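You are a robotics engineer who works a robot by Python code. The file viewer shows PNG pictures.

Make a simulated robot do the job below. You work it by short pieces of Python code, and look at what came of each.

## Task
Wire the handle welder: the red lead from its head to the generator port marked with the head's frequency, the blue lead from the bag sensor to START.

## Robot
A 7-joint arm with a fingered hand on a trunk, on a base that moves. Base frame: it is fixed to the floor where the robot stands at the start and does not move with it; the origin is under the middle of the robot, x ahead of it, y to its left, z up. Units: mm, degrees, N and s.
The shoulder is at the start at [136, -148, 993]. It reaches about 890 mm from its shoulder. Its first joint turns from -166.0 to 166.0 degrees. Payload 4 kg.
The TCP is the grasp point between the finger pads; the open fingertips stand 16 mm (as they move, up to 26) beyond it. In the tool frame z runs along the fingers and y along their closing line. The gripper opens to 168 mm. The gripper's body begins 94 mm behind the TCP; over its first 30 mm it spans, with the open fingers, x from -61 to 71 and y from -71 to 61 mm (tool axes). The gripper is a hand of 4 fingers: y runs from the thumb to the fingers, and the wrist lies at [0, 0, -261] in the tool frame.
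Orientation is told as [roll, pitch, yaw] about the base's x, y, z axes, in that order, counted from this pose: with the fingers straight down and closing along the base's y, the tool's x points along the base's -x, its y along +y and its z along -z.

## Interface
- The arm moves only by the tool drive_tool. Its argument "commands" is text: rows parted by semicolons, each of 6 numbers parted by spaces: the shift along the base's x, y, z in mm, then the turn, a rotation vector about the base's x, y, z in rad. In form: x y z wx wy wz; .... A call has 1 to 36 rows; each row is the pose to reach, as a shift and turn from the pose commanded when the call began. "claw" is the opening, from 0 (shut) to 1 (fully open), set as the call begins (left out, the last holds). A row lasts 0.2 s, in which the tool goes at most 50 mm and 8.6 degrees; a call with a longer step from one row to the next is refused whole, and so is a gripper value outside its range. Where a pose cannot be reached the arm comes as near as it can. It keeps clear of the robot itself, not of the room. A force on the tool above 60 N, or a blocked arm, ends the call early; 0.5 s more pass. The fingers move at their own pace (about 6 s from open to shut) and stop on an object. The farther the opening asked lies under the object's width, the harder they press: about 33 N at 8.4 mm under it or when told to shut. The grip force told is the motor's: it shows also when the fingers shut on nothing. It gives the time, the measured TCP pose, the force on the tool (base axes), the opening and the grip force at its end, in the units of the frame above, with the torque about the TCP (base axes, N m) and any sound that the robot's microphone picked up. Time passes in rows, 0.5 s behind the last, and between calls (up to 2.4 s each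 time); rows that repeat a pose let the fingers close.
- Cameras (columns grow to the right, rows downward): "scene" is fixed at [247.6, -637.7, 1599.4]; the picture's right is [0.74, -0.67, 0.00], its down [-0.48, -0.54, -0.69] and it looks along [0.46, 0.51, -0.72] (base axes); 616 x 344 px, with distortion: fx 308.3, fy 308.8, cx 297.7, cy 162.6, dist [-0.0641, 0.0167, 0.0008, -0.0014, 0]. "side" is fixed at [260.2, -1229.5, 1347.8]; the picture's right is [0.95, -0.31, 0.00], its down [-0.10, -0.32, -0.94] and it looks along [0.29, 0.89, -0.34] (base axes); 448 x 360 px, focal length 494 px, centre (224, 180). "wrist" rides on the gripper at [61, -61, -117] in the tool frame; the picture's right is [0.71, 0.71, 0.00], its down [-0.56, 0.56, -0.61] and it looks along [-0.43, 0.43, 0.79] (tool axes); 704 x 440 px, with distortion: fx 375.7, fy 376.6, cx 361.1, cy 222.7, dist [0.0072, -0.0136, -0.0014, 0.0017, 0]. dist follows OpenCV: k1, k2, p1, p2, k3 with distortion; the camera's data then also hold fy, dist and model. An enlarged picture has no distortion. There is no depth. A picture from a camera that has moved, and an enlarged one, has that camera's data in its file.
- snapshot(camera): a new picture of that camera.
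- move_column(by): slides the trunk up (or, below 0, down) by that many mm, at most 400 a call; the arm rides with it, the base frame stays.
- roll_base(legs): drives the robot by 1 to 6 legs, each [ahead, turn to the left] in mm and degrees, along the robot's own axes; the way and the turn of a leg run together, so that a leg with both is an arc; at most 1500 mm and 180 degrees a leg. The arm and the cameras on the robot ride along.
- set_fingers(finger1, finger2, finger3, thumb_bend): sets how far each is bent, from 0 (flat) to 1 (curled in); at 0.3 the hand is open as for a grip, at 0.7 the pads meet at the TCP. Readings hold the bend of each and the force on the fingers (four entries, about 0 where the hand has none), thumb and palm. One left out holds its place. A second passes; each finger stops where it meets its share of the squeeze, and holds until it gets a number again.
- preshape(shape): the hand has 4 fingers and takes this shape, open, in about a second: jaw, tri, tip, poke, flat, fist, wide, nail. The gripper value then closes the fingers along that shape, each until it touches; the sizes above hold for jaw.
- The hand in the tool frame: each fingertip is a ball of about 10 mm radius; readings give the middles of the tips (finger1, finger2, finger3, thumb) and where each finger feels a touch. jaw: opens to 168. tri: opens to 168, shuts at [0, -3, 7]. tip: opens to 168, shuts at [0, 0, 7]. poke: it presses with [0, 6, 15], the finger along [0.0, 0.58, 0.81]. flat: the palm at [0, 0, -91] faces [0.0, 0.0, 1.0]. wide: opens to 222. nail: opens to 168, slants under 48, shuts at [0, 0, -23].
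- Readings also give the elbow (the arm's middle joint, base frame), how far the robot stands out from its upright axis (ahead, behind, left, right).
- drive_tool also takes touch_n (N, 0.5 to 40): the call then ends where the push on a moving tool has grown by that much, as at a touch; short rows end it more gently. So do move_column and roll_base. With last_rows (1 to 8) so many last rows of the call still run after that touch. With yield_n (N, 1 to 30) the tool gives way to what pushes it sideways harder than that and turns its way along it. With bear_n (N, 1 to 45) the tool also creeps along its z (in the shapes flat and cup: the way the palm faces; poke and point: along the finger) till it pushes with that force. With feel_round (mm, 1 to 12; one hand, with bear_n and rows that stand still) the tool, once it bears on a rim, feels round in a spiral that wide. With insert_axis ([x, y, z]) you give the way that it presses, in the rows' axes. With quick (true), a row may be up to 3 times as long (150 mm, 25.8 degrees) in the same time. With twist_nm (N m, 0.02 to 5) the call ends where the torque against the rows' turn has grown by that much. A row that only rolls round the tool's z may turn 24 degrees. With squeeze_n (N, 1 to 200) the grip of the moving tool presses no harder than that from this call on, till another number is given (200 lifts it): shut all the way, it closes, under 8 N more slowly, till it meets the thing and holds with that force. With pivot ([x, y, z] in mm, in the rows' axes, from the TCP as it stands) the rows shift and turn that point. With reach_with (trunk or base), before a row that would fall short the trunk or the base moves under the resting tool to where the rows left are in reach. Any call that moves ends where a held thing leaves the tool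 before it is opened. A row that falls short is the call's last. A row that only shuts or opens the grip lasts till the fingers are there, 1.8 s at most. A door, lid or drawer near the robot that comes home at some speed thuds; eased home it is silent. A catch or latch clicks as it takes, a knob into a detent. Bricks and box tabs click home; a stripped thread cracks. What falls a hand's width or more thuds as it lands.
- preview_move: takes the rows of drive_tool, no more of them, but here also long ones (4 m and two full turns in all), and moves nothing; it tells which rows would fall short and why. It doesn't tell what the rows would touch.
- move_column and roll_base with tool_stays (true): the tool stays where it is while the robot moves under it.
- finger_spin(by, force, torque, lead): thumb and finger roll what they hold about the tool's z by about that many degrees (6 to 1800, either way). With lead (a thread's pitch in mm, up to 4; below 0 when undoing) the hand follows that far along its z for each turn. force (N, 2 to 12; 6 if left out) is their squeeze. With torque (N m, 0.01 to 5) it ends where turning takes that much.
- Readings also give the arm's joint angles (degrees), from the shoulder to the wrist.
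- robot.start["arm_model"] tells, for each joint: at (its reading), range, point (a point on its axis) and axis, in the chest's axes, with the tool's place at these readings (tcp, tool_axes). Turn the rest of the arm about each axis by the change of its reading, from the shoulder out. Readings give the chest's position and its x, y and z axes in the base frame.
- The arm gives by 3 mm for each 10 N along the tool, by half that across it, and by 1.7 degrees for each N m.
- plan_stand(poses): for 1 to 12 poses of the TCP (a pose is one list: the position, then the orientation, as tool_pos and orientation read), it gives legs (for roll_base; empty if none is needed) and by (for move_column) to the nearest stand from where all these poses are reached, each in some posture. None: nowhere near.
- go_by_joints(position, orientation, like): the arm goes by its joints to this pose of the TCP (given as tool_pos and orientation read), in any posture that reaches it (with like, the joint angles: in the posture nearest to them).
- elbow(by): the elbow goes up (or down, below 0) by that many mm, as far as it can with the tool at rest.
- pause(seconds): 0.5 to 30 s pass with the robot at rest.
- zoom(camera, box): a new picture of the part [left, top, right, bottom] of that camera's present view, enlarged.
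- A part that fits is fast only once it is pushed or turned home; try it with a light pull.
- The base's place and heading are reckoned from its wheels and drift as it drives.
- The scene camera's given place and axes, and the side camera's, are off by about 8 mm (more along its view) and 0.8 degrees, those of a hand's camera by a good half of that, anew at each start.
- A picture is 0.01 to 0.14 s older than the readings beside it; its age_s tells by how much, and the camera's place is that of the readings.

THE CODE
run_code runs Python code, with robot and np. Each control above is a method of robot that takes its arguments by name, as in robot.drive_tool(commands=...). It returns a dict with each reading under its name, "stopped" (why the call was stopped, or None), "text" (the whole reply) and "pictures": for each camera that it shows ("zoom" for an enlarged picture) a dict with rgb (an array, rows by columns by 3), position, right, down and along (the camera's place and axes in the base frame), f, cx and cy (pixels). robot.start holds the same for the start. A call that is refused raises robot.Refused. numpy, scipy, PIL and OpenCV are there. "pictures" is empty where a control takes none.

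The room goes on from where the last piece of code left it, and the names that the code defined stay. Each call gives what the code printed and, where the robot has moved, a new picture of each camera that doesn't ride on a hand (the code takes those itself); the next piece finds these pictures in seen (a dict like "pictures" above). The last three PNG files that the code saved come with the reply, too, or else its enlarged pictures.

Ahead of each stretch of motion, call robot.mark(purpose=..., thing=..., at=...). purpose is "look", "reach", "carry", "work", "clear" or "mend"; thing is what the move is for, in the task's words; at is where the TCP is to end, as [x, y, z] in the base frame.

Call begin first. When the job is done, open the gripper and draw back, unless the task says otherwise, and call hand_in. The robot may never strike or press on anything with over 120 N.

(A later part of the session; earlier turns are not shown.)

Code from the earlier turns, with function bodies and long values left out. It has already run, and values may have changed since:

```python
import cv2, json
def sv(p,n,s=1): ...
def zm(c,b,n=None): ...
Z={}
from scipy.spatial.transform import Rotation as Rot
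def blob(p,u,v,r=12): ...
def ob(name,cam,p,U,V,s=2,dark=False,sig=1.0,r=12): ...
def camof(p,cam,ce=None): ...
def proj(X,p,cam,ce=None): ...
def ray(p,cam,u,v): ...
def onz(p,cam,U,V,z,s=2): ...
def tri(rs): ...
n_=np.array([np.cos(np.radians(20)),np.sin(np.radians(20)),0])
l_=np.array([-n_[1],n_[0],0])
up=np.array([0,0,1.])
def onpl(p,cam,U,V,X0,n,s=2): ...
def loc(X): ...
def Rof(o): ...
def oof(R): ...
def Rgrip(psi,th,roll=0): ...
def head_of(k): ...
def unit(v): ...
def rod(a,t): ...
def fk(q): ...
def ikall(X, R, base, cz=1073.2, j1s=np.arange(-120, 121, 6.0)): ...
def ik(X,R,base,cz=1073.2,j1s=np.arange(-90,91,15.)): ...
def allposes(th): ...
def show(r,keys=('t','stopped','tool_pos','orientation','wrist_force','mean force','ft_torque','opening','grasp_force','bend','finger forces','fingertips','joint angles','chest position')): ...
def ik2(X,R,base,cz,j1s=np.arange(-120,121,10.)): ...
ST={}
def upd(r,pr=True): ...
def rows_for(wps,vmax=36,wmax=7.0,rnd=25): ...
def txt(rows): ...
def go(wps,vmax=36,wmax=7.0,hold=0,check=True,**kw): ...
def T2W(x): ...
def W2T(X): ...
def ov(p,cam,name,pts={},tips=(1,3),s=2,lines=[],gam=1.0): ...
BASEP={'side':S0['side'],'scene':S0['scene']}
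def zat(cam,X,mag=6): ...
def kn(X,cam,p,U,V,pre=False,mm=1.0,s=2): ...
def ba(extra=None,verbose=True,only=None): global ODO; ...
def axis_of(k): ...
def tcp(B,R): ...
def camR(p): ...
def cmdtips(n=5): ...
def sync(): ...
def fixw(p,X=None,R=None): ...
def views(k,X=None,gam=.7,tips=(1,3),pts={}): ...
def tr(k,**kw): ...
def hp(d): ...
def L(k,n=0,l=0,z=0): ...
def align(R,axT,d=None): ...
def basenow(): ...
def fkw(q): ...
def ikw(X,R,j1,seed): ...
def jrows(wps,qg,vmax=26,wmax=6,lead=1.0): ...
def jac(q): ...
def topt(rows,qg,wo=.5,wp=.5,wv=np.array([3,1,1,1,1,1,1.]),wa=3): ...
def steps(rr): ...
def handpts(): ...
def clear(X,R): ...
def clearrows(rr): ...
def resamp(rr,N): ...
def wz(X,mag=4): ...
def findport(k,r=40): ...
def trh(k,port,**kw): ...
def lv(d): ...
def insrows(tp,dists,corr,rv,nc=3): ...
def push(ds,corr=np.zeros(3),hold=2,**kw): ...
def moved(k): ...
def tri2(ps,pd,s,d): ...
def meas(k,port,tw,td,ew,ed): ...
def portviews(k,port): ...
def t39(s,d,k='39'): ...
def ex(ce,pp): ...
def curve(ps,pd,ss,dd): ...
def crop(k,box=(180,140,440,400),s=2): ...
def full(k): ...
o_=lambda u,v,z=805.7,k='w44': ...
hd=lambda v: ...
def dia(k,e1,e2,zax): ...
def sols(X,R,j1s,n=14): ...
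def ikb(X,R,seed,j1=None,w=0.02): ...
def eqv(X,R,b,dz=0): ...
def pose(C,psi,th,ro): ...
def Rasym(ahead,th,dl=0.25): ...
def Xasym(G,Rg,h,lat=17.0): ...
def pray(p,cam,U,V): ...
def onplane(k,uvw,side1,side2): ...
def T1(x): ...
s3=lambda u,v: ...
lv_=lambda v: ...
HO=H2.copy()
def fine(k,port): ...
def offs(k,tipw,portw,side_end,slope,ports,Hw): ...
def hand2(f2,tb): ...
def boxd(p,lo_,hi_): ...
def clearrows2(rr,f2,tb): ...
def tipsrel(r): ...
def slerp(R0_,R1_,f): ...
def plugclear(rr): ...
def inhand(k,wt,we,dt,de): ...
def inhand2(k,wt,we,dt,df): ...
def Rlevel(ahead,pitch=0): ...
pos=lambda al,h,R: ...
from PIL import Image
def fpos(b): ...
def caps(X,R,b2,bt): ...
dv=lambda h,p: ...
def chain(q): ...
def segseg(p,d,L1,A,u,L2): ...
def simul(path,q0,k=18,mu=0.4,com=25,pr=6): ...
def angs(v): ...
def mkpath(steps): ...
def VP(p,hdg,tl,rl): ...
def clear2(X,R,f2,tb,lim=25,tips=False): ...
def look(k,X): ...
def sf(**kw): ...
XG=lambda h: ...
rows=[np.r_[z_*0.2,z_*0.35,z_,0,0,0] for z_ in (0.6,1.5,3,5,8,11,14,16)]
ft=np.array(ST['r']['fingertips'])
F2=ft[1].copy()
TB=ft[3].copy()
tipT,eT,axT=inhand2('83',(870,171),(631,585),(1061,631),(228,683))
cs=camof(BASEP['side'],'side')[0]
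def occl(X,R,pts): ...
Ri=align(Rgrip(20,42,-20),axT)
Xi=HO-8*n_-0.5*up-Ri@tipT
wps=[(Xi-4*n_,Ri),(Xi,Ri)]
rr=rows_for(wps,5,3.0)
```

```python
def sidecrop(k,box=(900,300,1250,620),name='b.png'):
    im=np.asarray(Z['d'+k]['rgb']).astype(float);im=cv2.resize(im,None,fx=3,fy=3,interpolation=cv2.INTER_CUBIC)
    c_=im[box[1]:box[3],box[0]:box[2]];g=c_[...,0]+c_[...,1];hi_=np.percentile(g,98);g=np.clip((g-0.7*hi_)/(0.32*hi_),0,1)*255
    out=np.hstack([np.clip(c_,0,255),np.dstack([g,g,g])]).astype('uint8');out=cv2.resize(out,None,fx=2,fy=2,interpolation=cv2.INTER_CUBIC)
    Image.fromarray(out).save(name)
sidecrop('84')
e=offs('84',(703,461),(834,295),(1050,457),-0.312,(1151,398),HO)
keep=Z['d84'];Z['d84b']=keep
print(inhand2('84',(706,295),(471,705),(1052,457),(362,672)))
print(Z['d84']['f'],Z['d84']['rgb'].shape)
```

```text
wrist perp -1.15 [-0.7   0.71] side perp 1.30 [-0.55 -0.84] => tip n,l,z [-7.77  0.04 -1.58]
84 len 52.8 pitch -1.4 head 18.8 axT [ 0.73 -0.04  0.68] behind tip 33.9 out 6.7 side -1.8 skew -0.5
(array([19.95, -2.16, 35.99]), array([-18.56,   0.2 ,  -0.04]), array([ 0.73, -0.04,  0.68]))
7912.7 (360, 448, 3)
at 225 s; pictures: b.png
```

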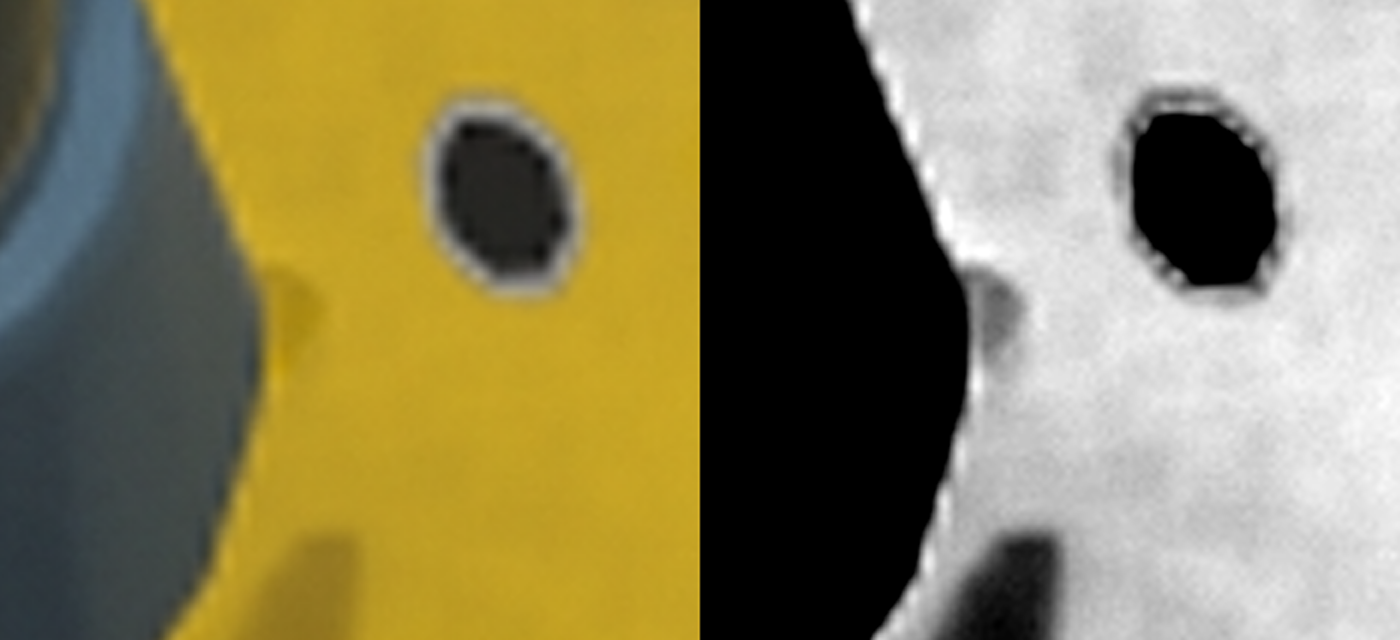

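```python
tipT,eT,axT=inhand2('84',(706,295),(471,705),(1052,457),(362,672))
def approach(e,nto,zto=0.,lto=0.,rot=None,n=5,**kw):
    rv=np.zeros(3) if rot is None else Rot.from_matrix(rot@ST['R'].T).as_rotvec();rows=[]
    for i in range(1,n+1):
        u_=min(1,i/max(1,n-2));v_=i/n
        dT=(nto-e[0])*v_*n_+u_*((lto-e[1])*l_+(zto-e[2])*up);Rr=Rot.from_rotvec(rv*u_).as_matrix();w_=ST['R']@tipT
        rows.append(np.r_[dT+w_-Rr@w_,rv*u_])
    r=upd(robot.drive_tool(commands=txt(rows),**kw));sync();return r
r=approach(e,-2.2,-0.15,rot=align(ST['R'],axT));fine('85','out');sidecrop('85',name='a.png')
```

```text
84 len 52.8 pitch -1.4 head 18.8 axT [ 0.73 -0.04  0.68] behind tip 33.9 out 6.7 side -1.8 skew -0.5
t: 225.8 | tool_pos: [849.7, -175.7, 851.4] | orientation: [27.0, 40.8, -144.2] | wrist_force: [0.2, 0.4, -0.8] | ft_torque: [0.01, -0.02, 0.01] | opening: 114.3 | grasp_force: 3.0 | bend: [0.0, 0.68, 1.0, 0.67] | finger forces: [0.0, 1.8, 0.0, 0.0, 2.0, 0.0] | fingertips: [[126.8, 0.0, -15.6], [-0.1, 12.2, 8.9], [23.3, 0.2, -52.7], [-0.3, -15.9, 6.9]] | touch: [-, [-2.3, 4.5, 9.9], -, [-2.1, -6.7, 9.4]] | joint angles: [8.4, -57.5, 38.3, 111.9, 12.4, -16.3, 76.8] | joints allow a turn about the tool's z of: [100.0, -250.0] | robot x, y, heading: [132.4, -90.2, -35.1] | chest position: [132.7, -93.7, 1073.4] | stops so far: 1
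at 226 s; pictures: scene, side, b.png, c.png, a.png
```

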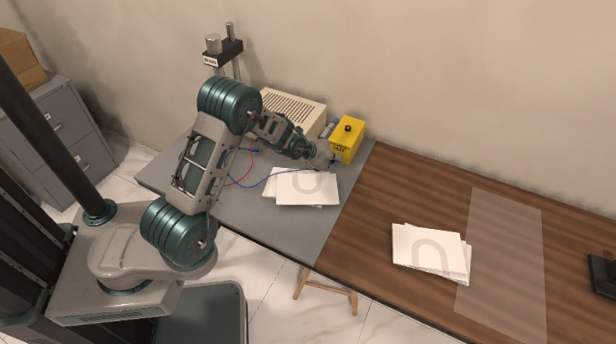

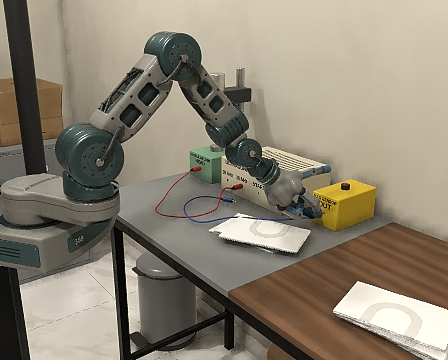

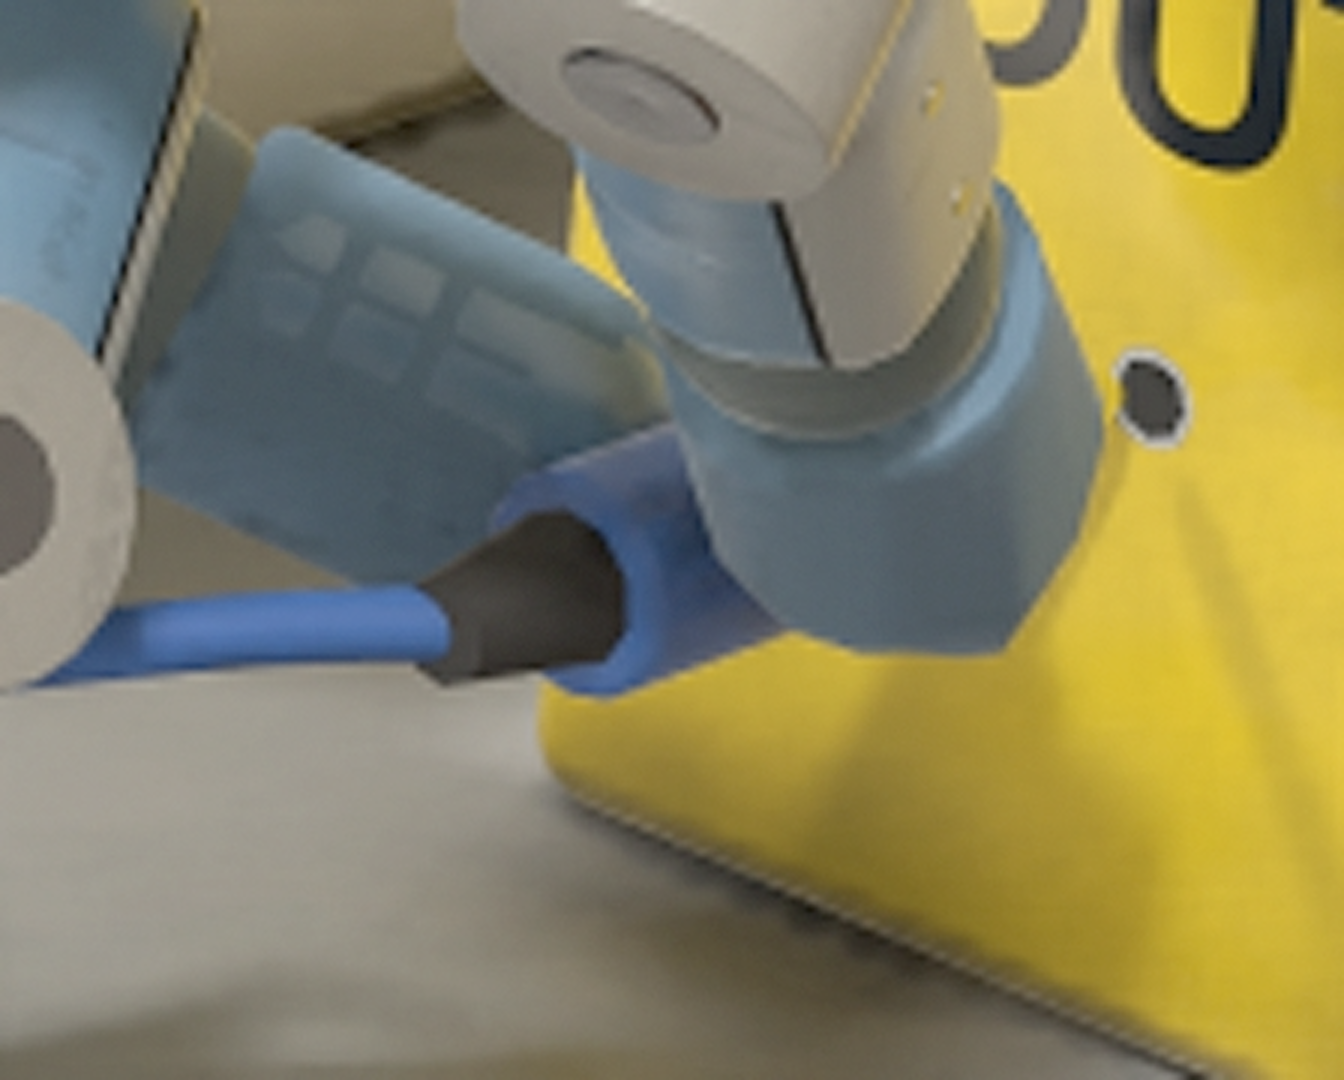

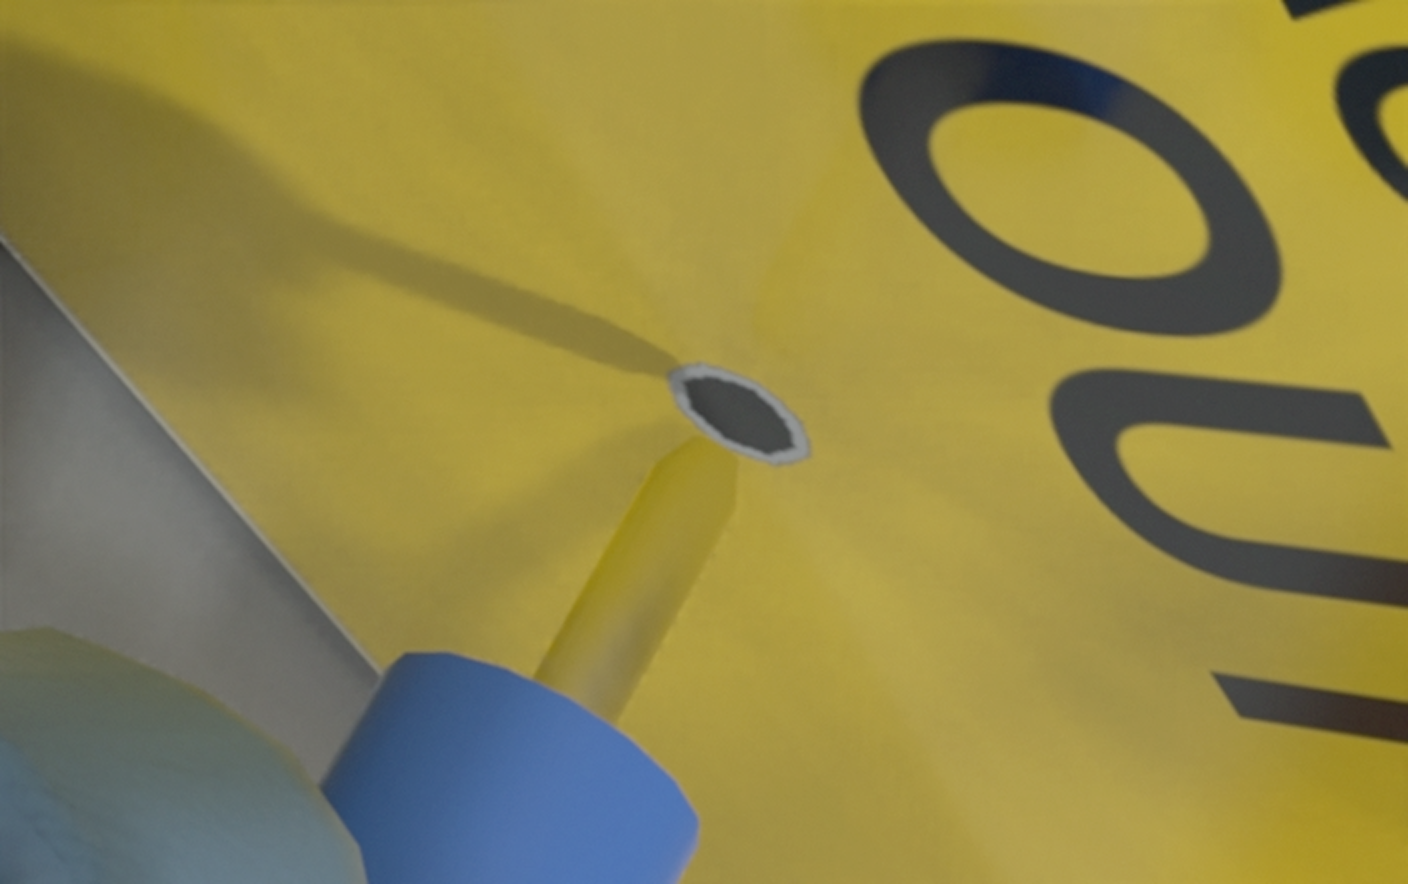

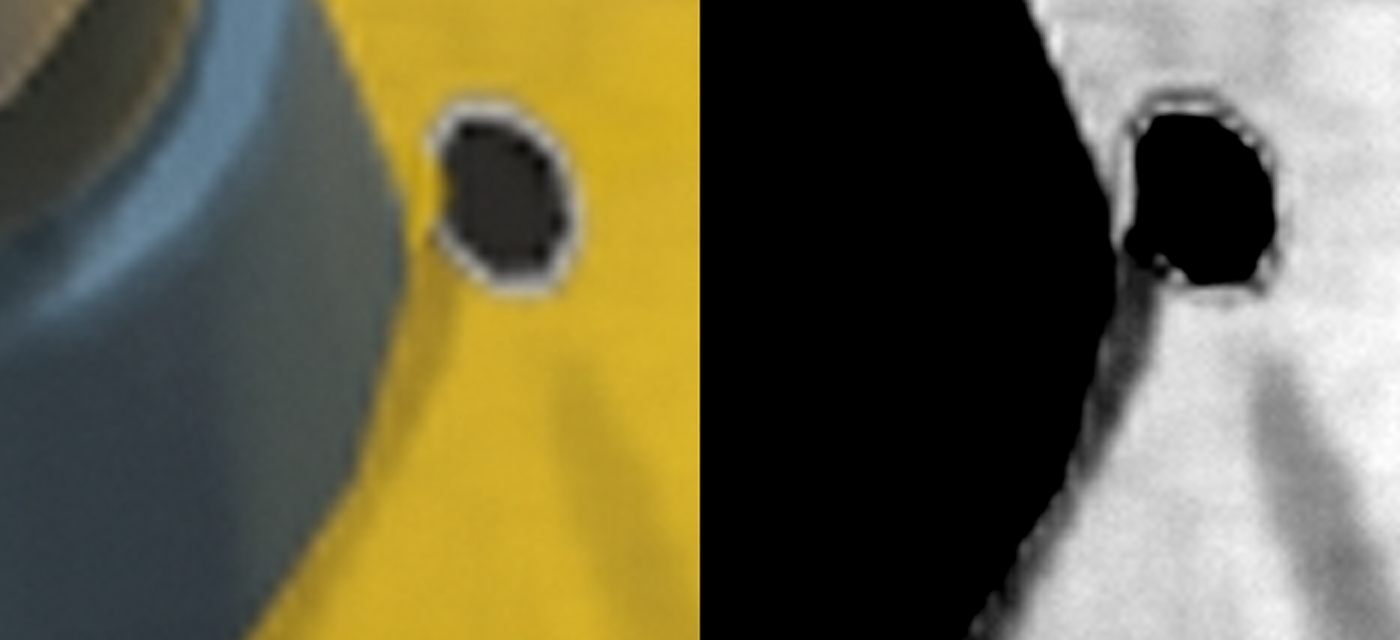

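```python
e=offs('85',(716,447),(739,414),(1111,395),-0.38,(1151,398),HO)
def onface(k,cam,u,v,H):
    o,d_=pray(Z[{'wrist':'f','side':'d'}[cam]+k],cam,*((u,v) if cam=='wrist' else s3(u,v)));return o+d_*((H-o)@n_)/(d_@n_)
def shad(k,cam,port,p1,p2,H):
    c0=onface(k,cam,*port,H);A=lv(onface(k,cam,*p1,H)-c0)[1:];B=lv(onface(k,cam,*p2,H)-c0)[1:];u_=unit(B-A);nn=np.array([-u_[1],u_[0]]);print(cam,'normal',nn,'offset %.2f'%(nn@B));return nn,nn@B
L1=shad('85','wrist',(739,414),(350,252),(620,347),HO)
L2=shad('85','wrist',(739,414),(577,698),(716,447),HO)
L3=shad('85','side',(1151,398),(1300,790),(1190,495),HO)
L4=shad('85','side',(1151,398),(1090,530),(1120,440),HO)
for Ls in ((L1,L2),(L2,L3),(L1,L3),(L1,L2,L3,L4)): print(np.linalg.lstsq(np.array([x[0] for x in Ls]),np.array([x[1] for x in Ls]),rcond=None)[0])
print('kin',lv(T2W(tipT)-HO),lv(np.array(ST['r']['tool_pos'])+ST['R']@tipT-HO),'before',lv(Z['w84']['X']+Z['w84']['R']@tipT-HO))
```

```text
wrist perp -0.13 [-0.7   0.71] side perp -0.88 [-0.55 -0.84] => tip n,l,z [-2.04  0.76  0.56]
wrist normal [-0.93 -0.37] offset -1.86
wrist normal [-0.7   0.72] offset -0.16
side normal [-0.84  0.54] offset 0.20
side normal [-0.96 -0.27] offset -1.04
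[1.51 1.25]
[-0.99 -1.17]
[1.14 2.18]
[1.05 1.32]
kin [-2.76 -0.64  0.39] [-2.68  0.9   0.9 ] before [-8.5  -0.45 -1.18]
at 226 s; pictures: none, as the robot has not moved
```

```python
robot.mark(purpose='work',thing='blue lead',at=[float(v) for v in np.round(ST['X']+9*n_)])
Xm85=np.array(ST['r']['tool_pos'])+ST['R']@tipT;e85=np.array([-2.04,0.85,0.62])
r=approach(e85,-0.5,-0.1,n=3);fine('86','out');sidecrop('86',name='a.png')
print('by readings',e85+lv(np.array(ST['r']['tool_pos'])+ST['R']@tipT-Xm85))
```

```text
t: 226.7 | tool_pos: [851.7, -176.5, 848.6] | orientation: [27.0, 40.8, -144.2] | wrist_force: [0.1, 0.0, 0.1] | ft_torque: [-0.01, 0.01, 0.01] | opening: 114.3 | grasp_force: 1.1 | bend: [0.0, 0.68, 1.0, 0.67] | finger forces: [0.1, 1.9, 0.0, 0.0, 2.0, 0.1] | fingertips: [[126.8, 0.0, -15.6], [-0.1, 12.2, 8.9], [23.3, 0.2, -52.7], [-0.3, -15.9, 6.9]] | touch: [-, [-2.7, 3.6, 9.9], -, [-2.3, -7.5, 8.6]] | joint angles: [8.2, -57.3, 38.7, 111.5, 12.3, -16.2, 76.8] | joints allow a turn about the tool's z of: [100.0, -250.0] | robot x, y, heading: [132.4, -90.2, -35.1] | chest position: [132.6, -93.7, 1073.4] | stops so far: 1
by readings [-0.43 -0.59 -2.18]
at 227 s; pictures: scene, side, b.png, c.png, a.png
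```

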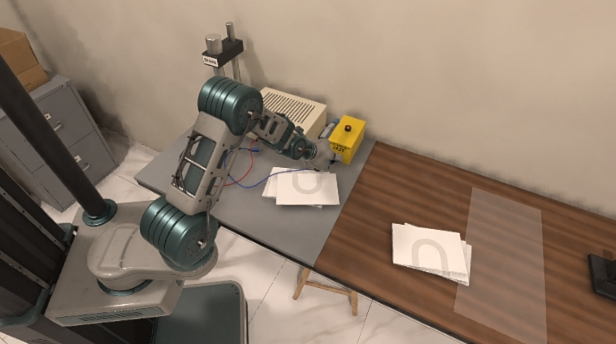

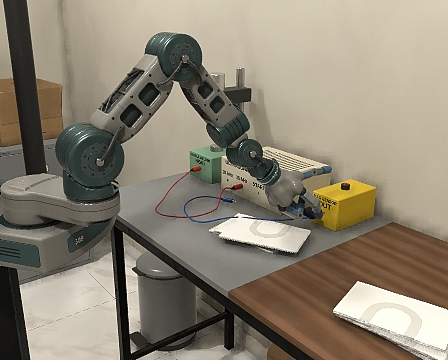

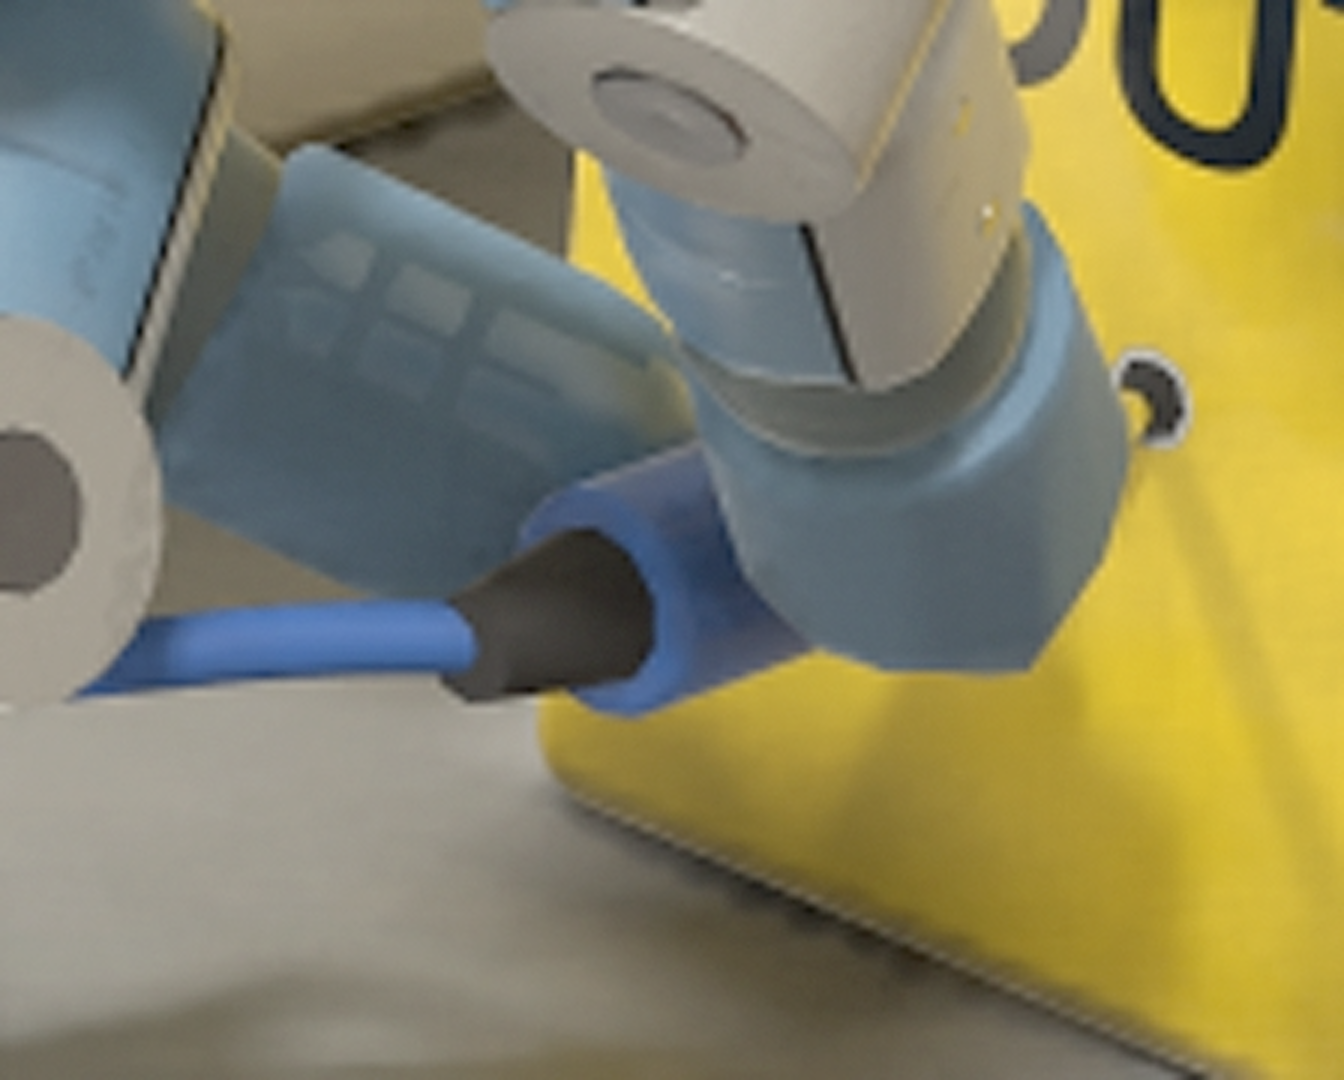

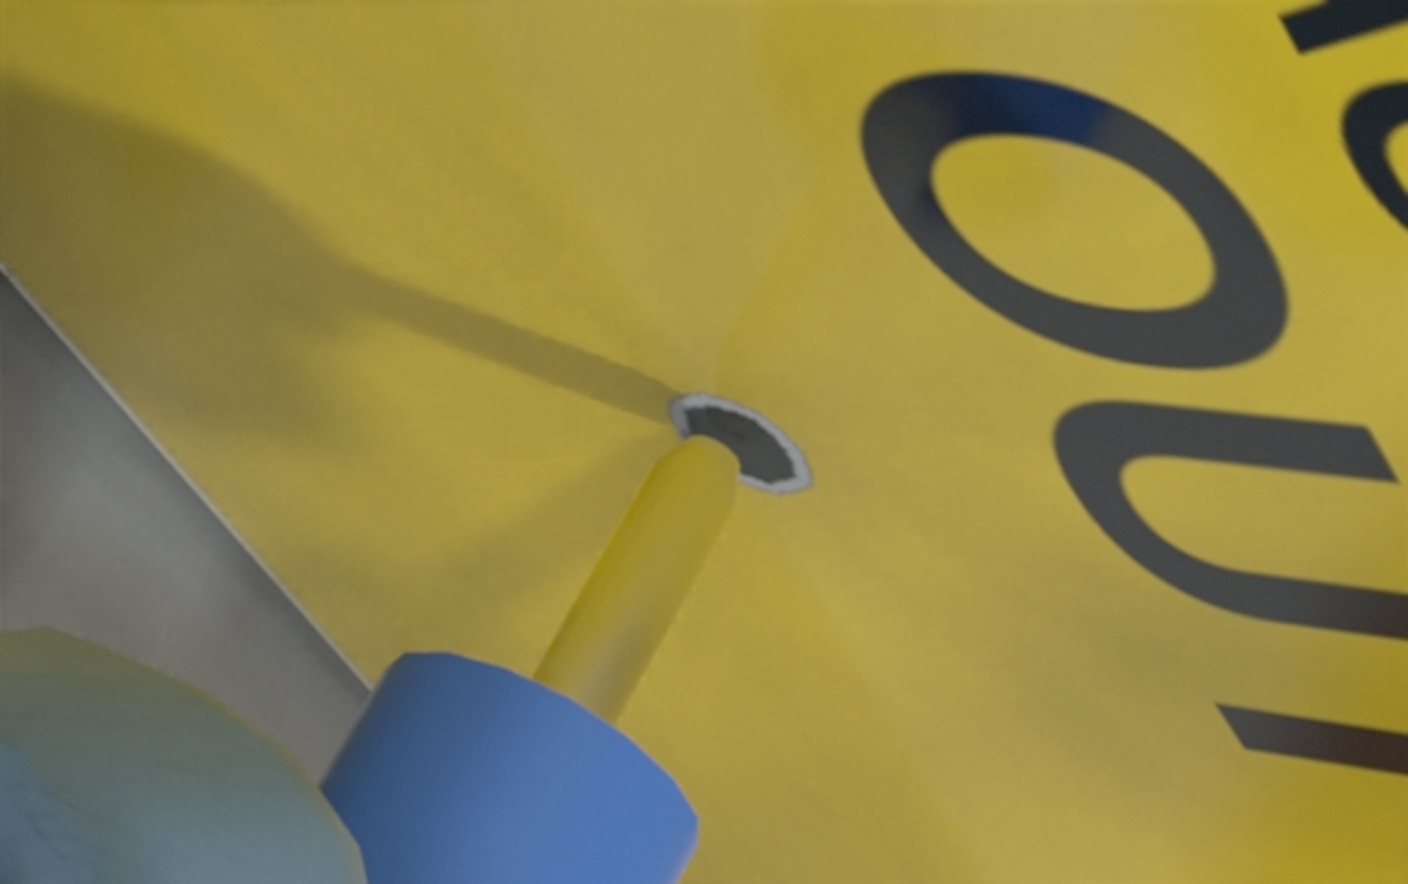

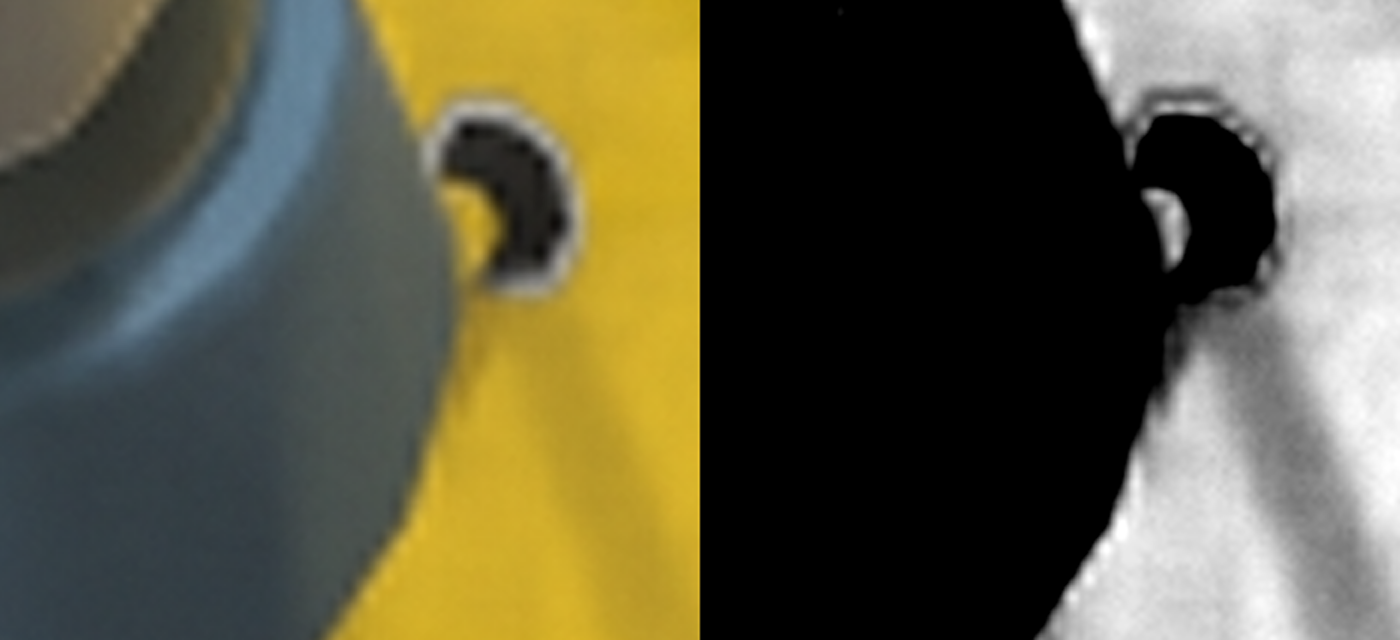

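```python
e=offs('86',(716,449),(741,443),(1135,414),-0.38,(1151,398),HO)
L1=shad('86','wrist',(741,443),(350,288),(620,386),HO)
L3=shad('86','side',(1151,398),(1300,810),(1175,480),HO)
```

```text
wrist perp -0.69 [-0.7   0.72] side perp 0.56 [-0.55 -0.84] => tip n,l,z [-0.51  0.18 -0.78]
wrist normal [-0.93 -0.38] offset -0.98
side normal [-0.84  0.54] offset -0.50
at 227 s; pictures: none, as the robot has not moved
```

```python
def step(seq,**kw):
    r=upd(robot.drive_tool(commands=txt([np.r_[x*n_+y*l_+z*up,0,0,0] for x,y,z in seq]),**kw));sync();return r
r=step([(0,-0.15,0.5),(0.3,-0.15,0.5),(1.0,-0.15,0.5),(1.7,-0.15,0.5)]);fine('87','out');sidecrop('87',name='a.png')
```

```text
t: 227.6 | tool_pos: [852.5, -177.0, 850.9] | orientation: [27.0, 40.8, -144.2] | wrist_force: [0.6, -0.1, 0.0] | ft_torque: [-0.01, 0.01, 0.0] | opening: 114.3 | grasp_force: 2.0 | bend: [0.0, 0.68, 1.0, 0.67] | finger forces: [0.0, 1.9, 0.0, 0.0, 2.0, 0.0] | fingertips: [[126.8, 0.0, -15.6], [-0.1, 12.2, 8.9], [23.3, 0.2, -52.7], [-0.3, -15.9, 6.9]] | touch: [-, [-2.2, 4.1, 10.0], -, [-1.8, -7.2, 9.4]] | joint angles: [8.2, -57.2, 38.6, 111.4, 12.2, -16.0, 76.6] | joints allow a turn about the tool's z of: [100.0, -250.0] | robot x, y, heading: [132.4, -90.2, -35.1] | chest position: [132.6, -93.8, 1073.4] | stops so far: 1
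at 228 s; pictures: scene, side, b.png, c.png, a.png
```

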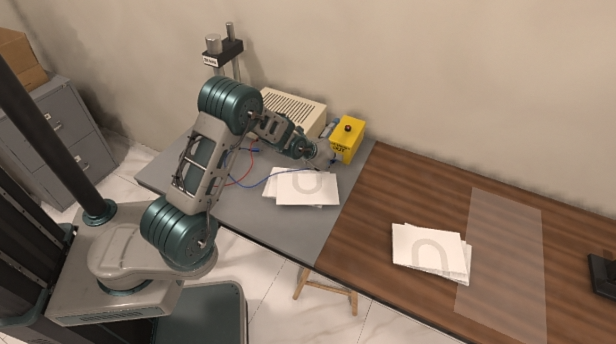

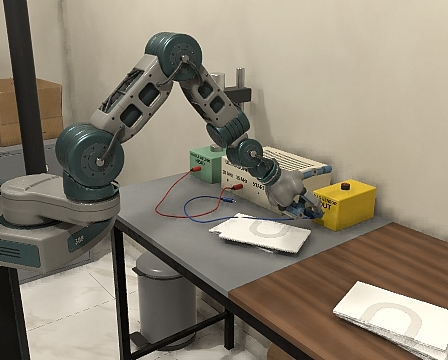

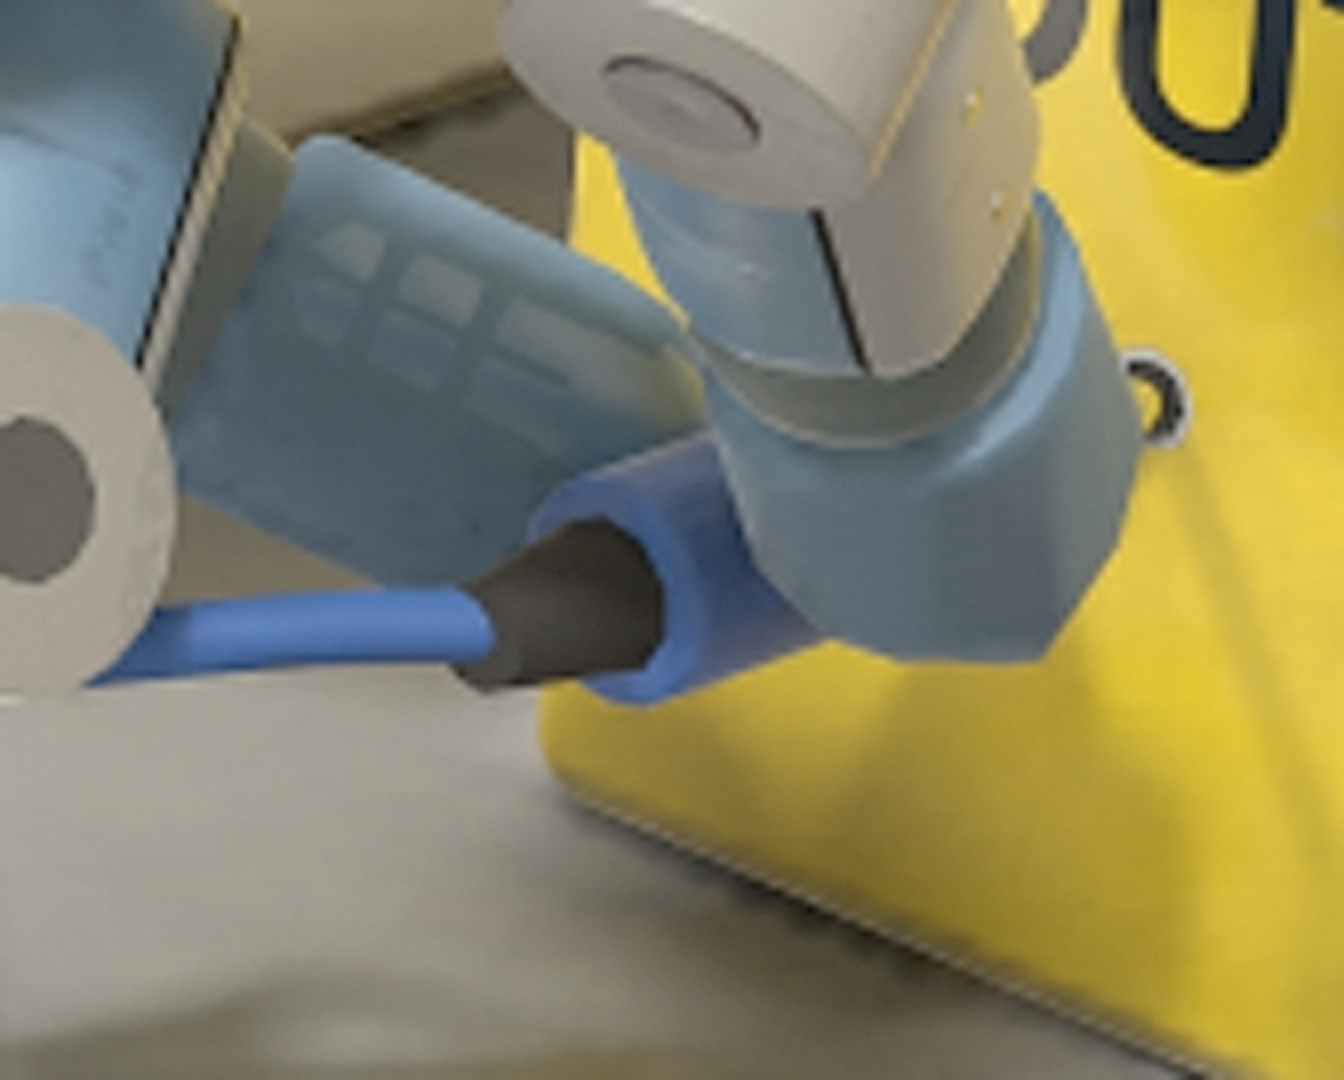

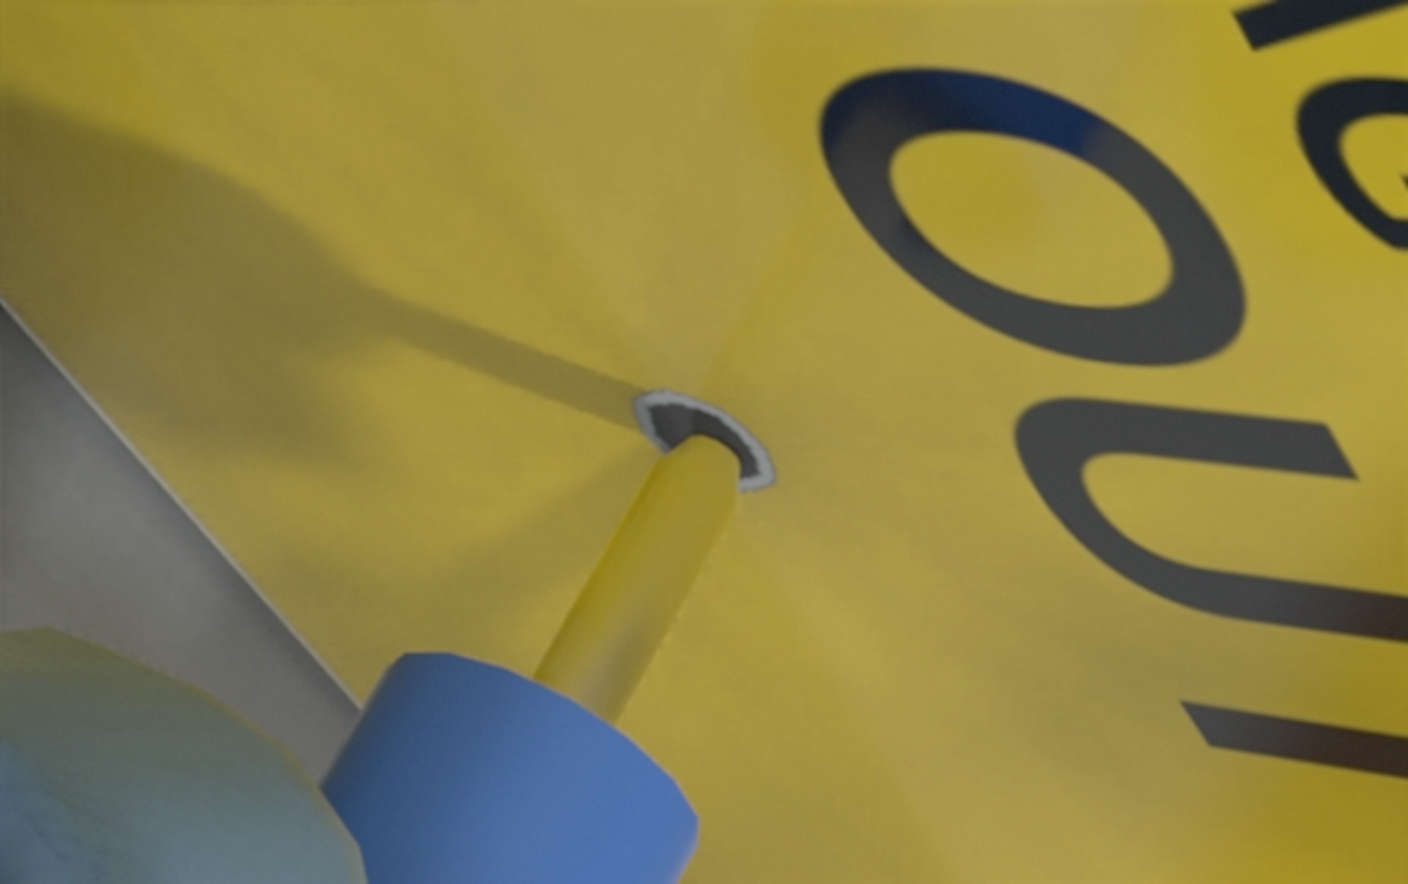

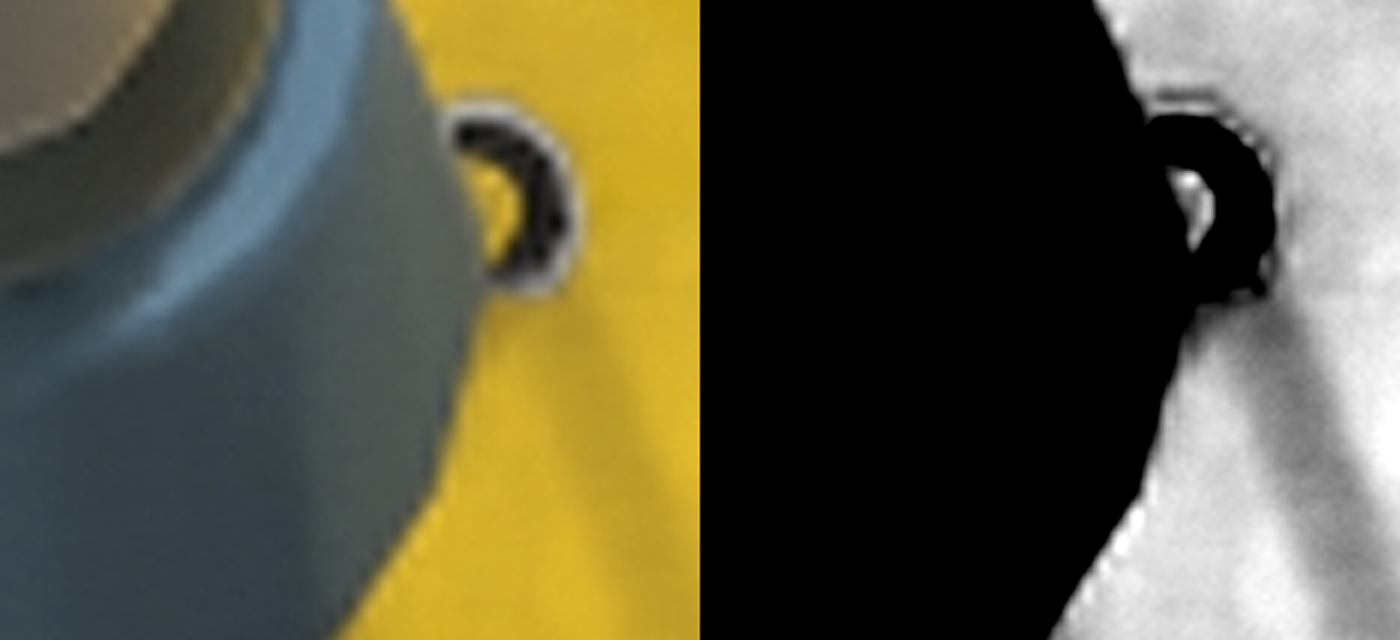

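```python
e=offs('87',(716,449),(705,441),(1146,404),-0.38,(1151,398),HO)
r=step([(0.2,0.35,-0.1),(0.8,0.35,-0.1),(1.4,0.35,-0.1),(2.0,0.35,-0.1)]);fine('88','out')
```

```text
wrist perp 0.50 [-0.7   0.71] side perp 0.26 [-0.55 -0.84] => tip n,l,z [ 0.12 -0.61  0.09]
t: 228.7 | tool_pos: [854.8, -175.9, 850.3] | orientation: [27.0, 40.7, -144.2] | wrist_force: [0.9, 0.8, -0.3] | ft_torque: [0.04, 0.0, 0.01] | opening: 114.3 | grasp_force: 2.1 | bend: [0.0, 0.68, 1.0, 0.67] | finger forces: [0.0, 1.9, 0.1, 0.0, 2.1, 0.0] | fingertips: [[126.8, 0.0, -15.6], [-0.1, 12.2, 8.9], [23.3, 0.2, -52.7], [-0.3, -15.9, 6.9]] | touch: [-, [-1.8, 4.2, 9.7], -, [-2.2, -7.2, 9.7]] | joint angles: [8.0, -56.9, 38.9, 110.8, 12.2, -15.8, 76.5] | joints allow a turn about the tool's z of: [100.0, -250.0] | robot x, y, heading: [132.4, -90.2, -35.1] | chest position: [132.7, -93.7, 1073.4] | stops so far: 1
at 229 s; pictures: scene, side, a.png, b.png, c.png
```

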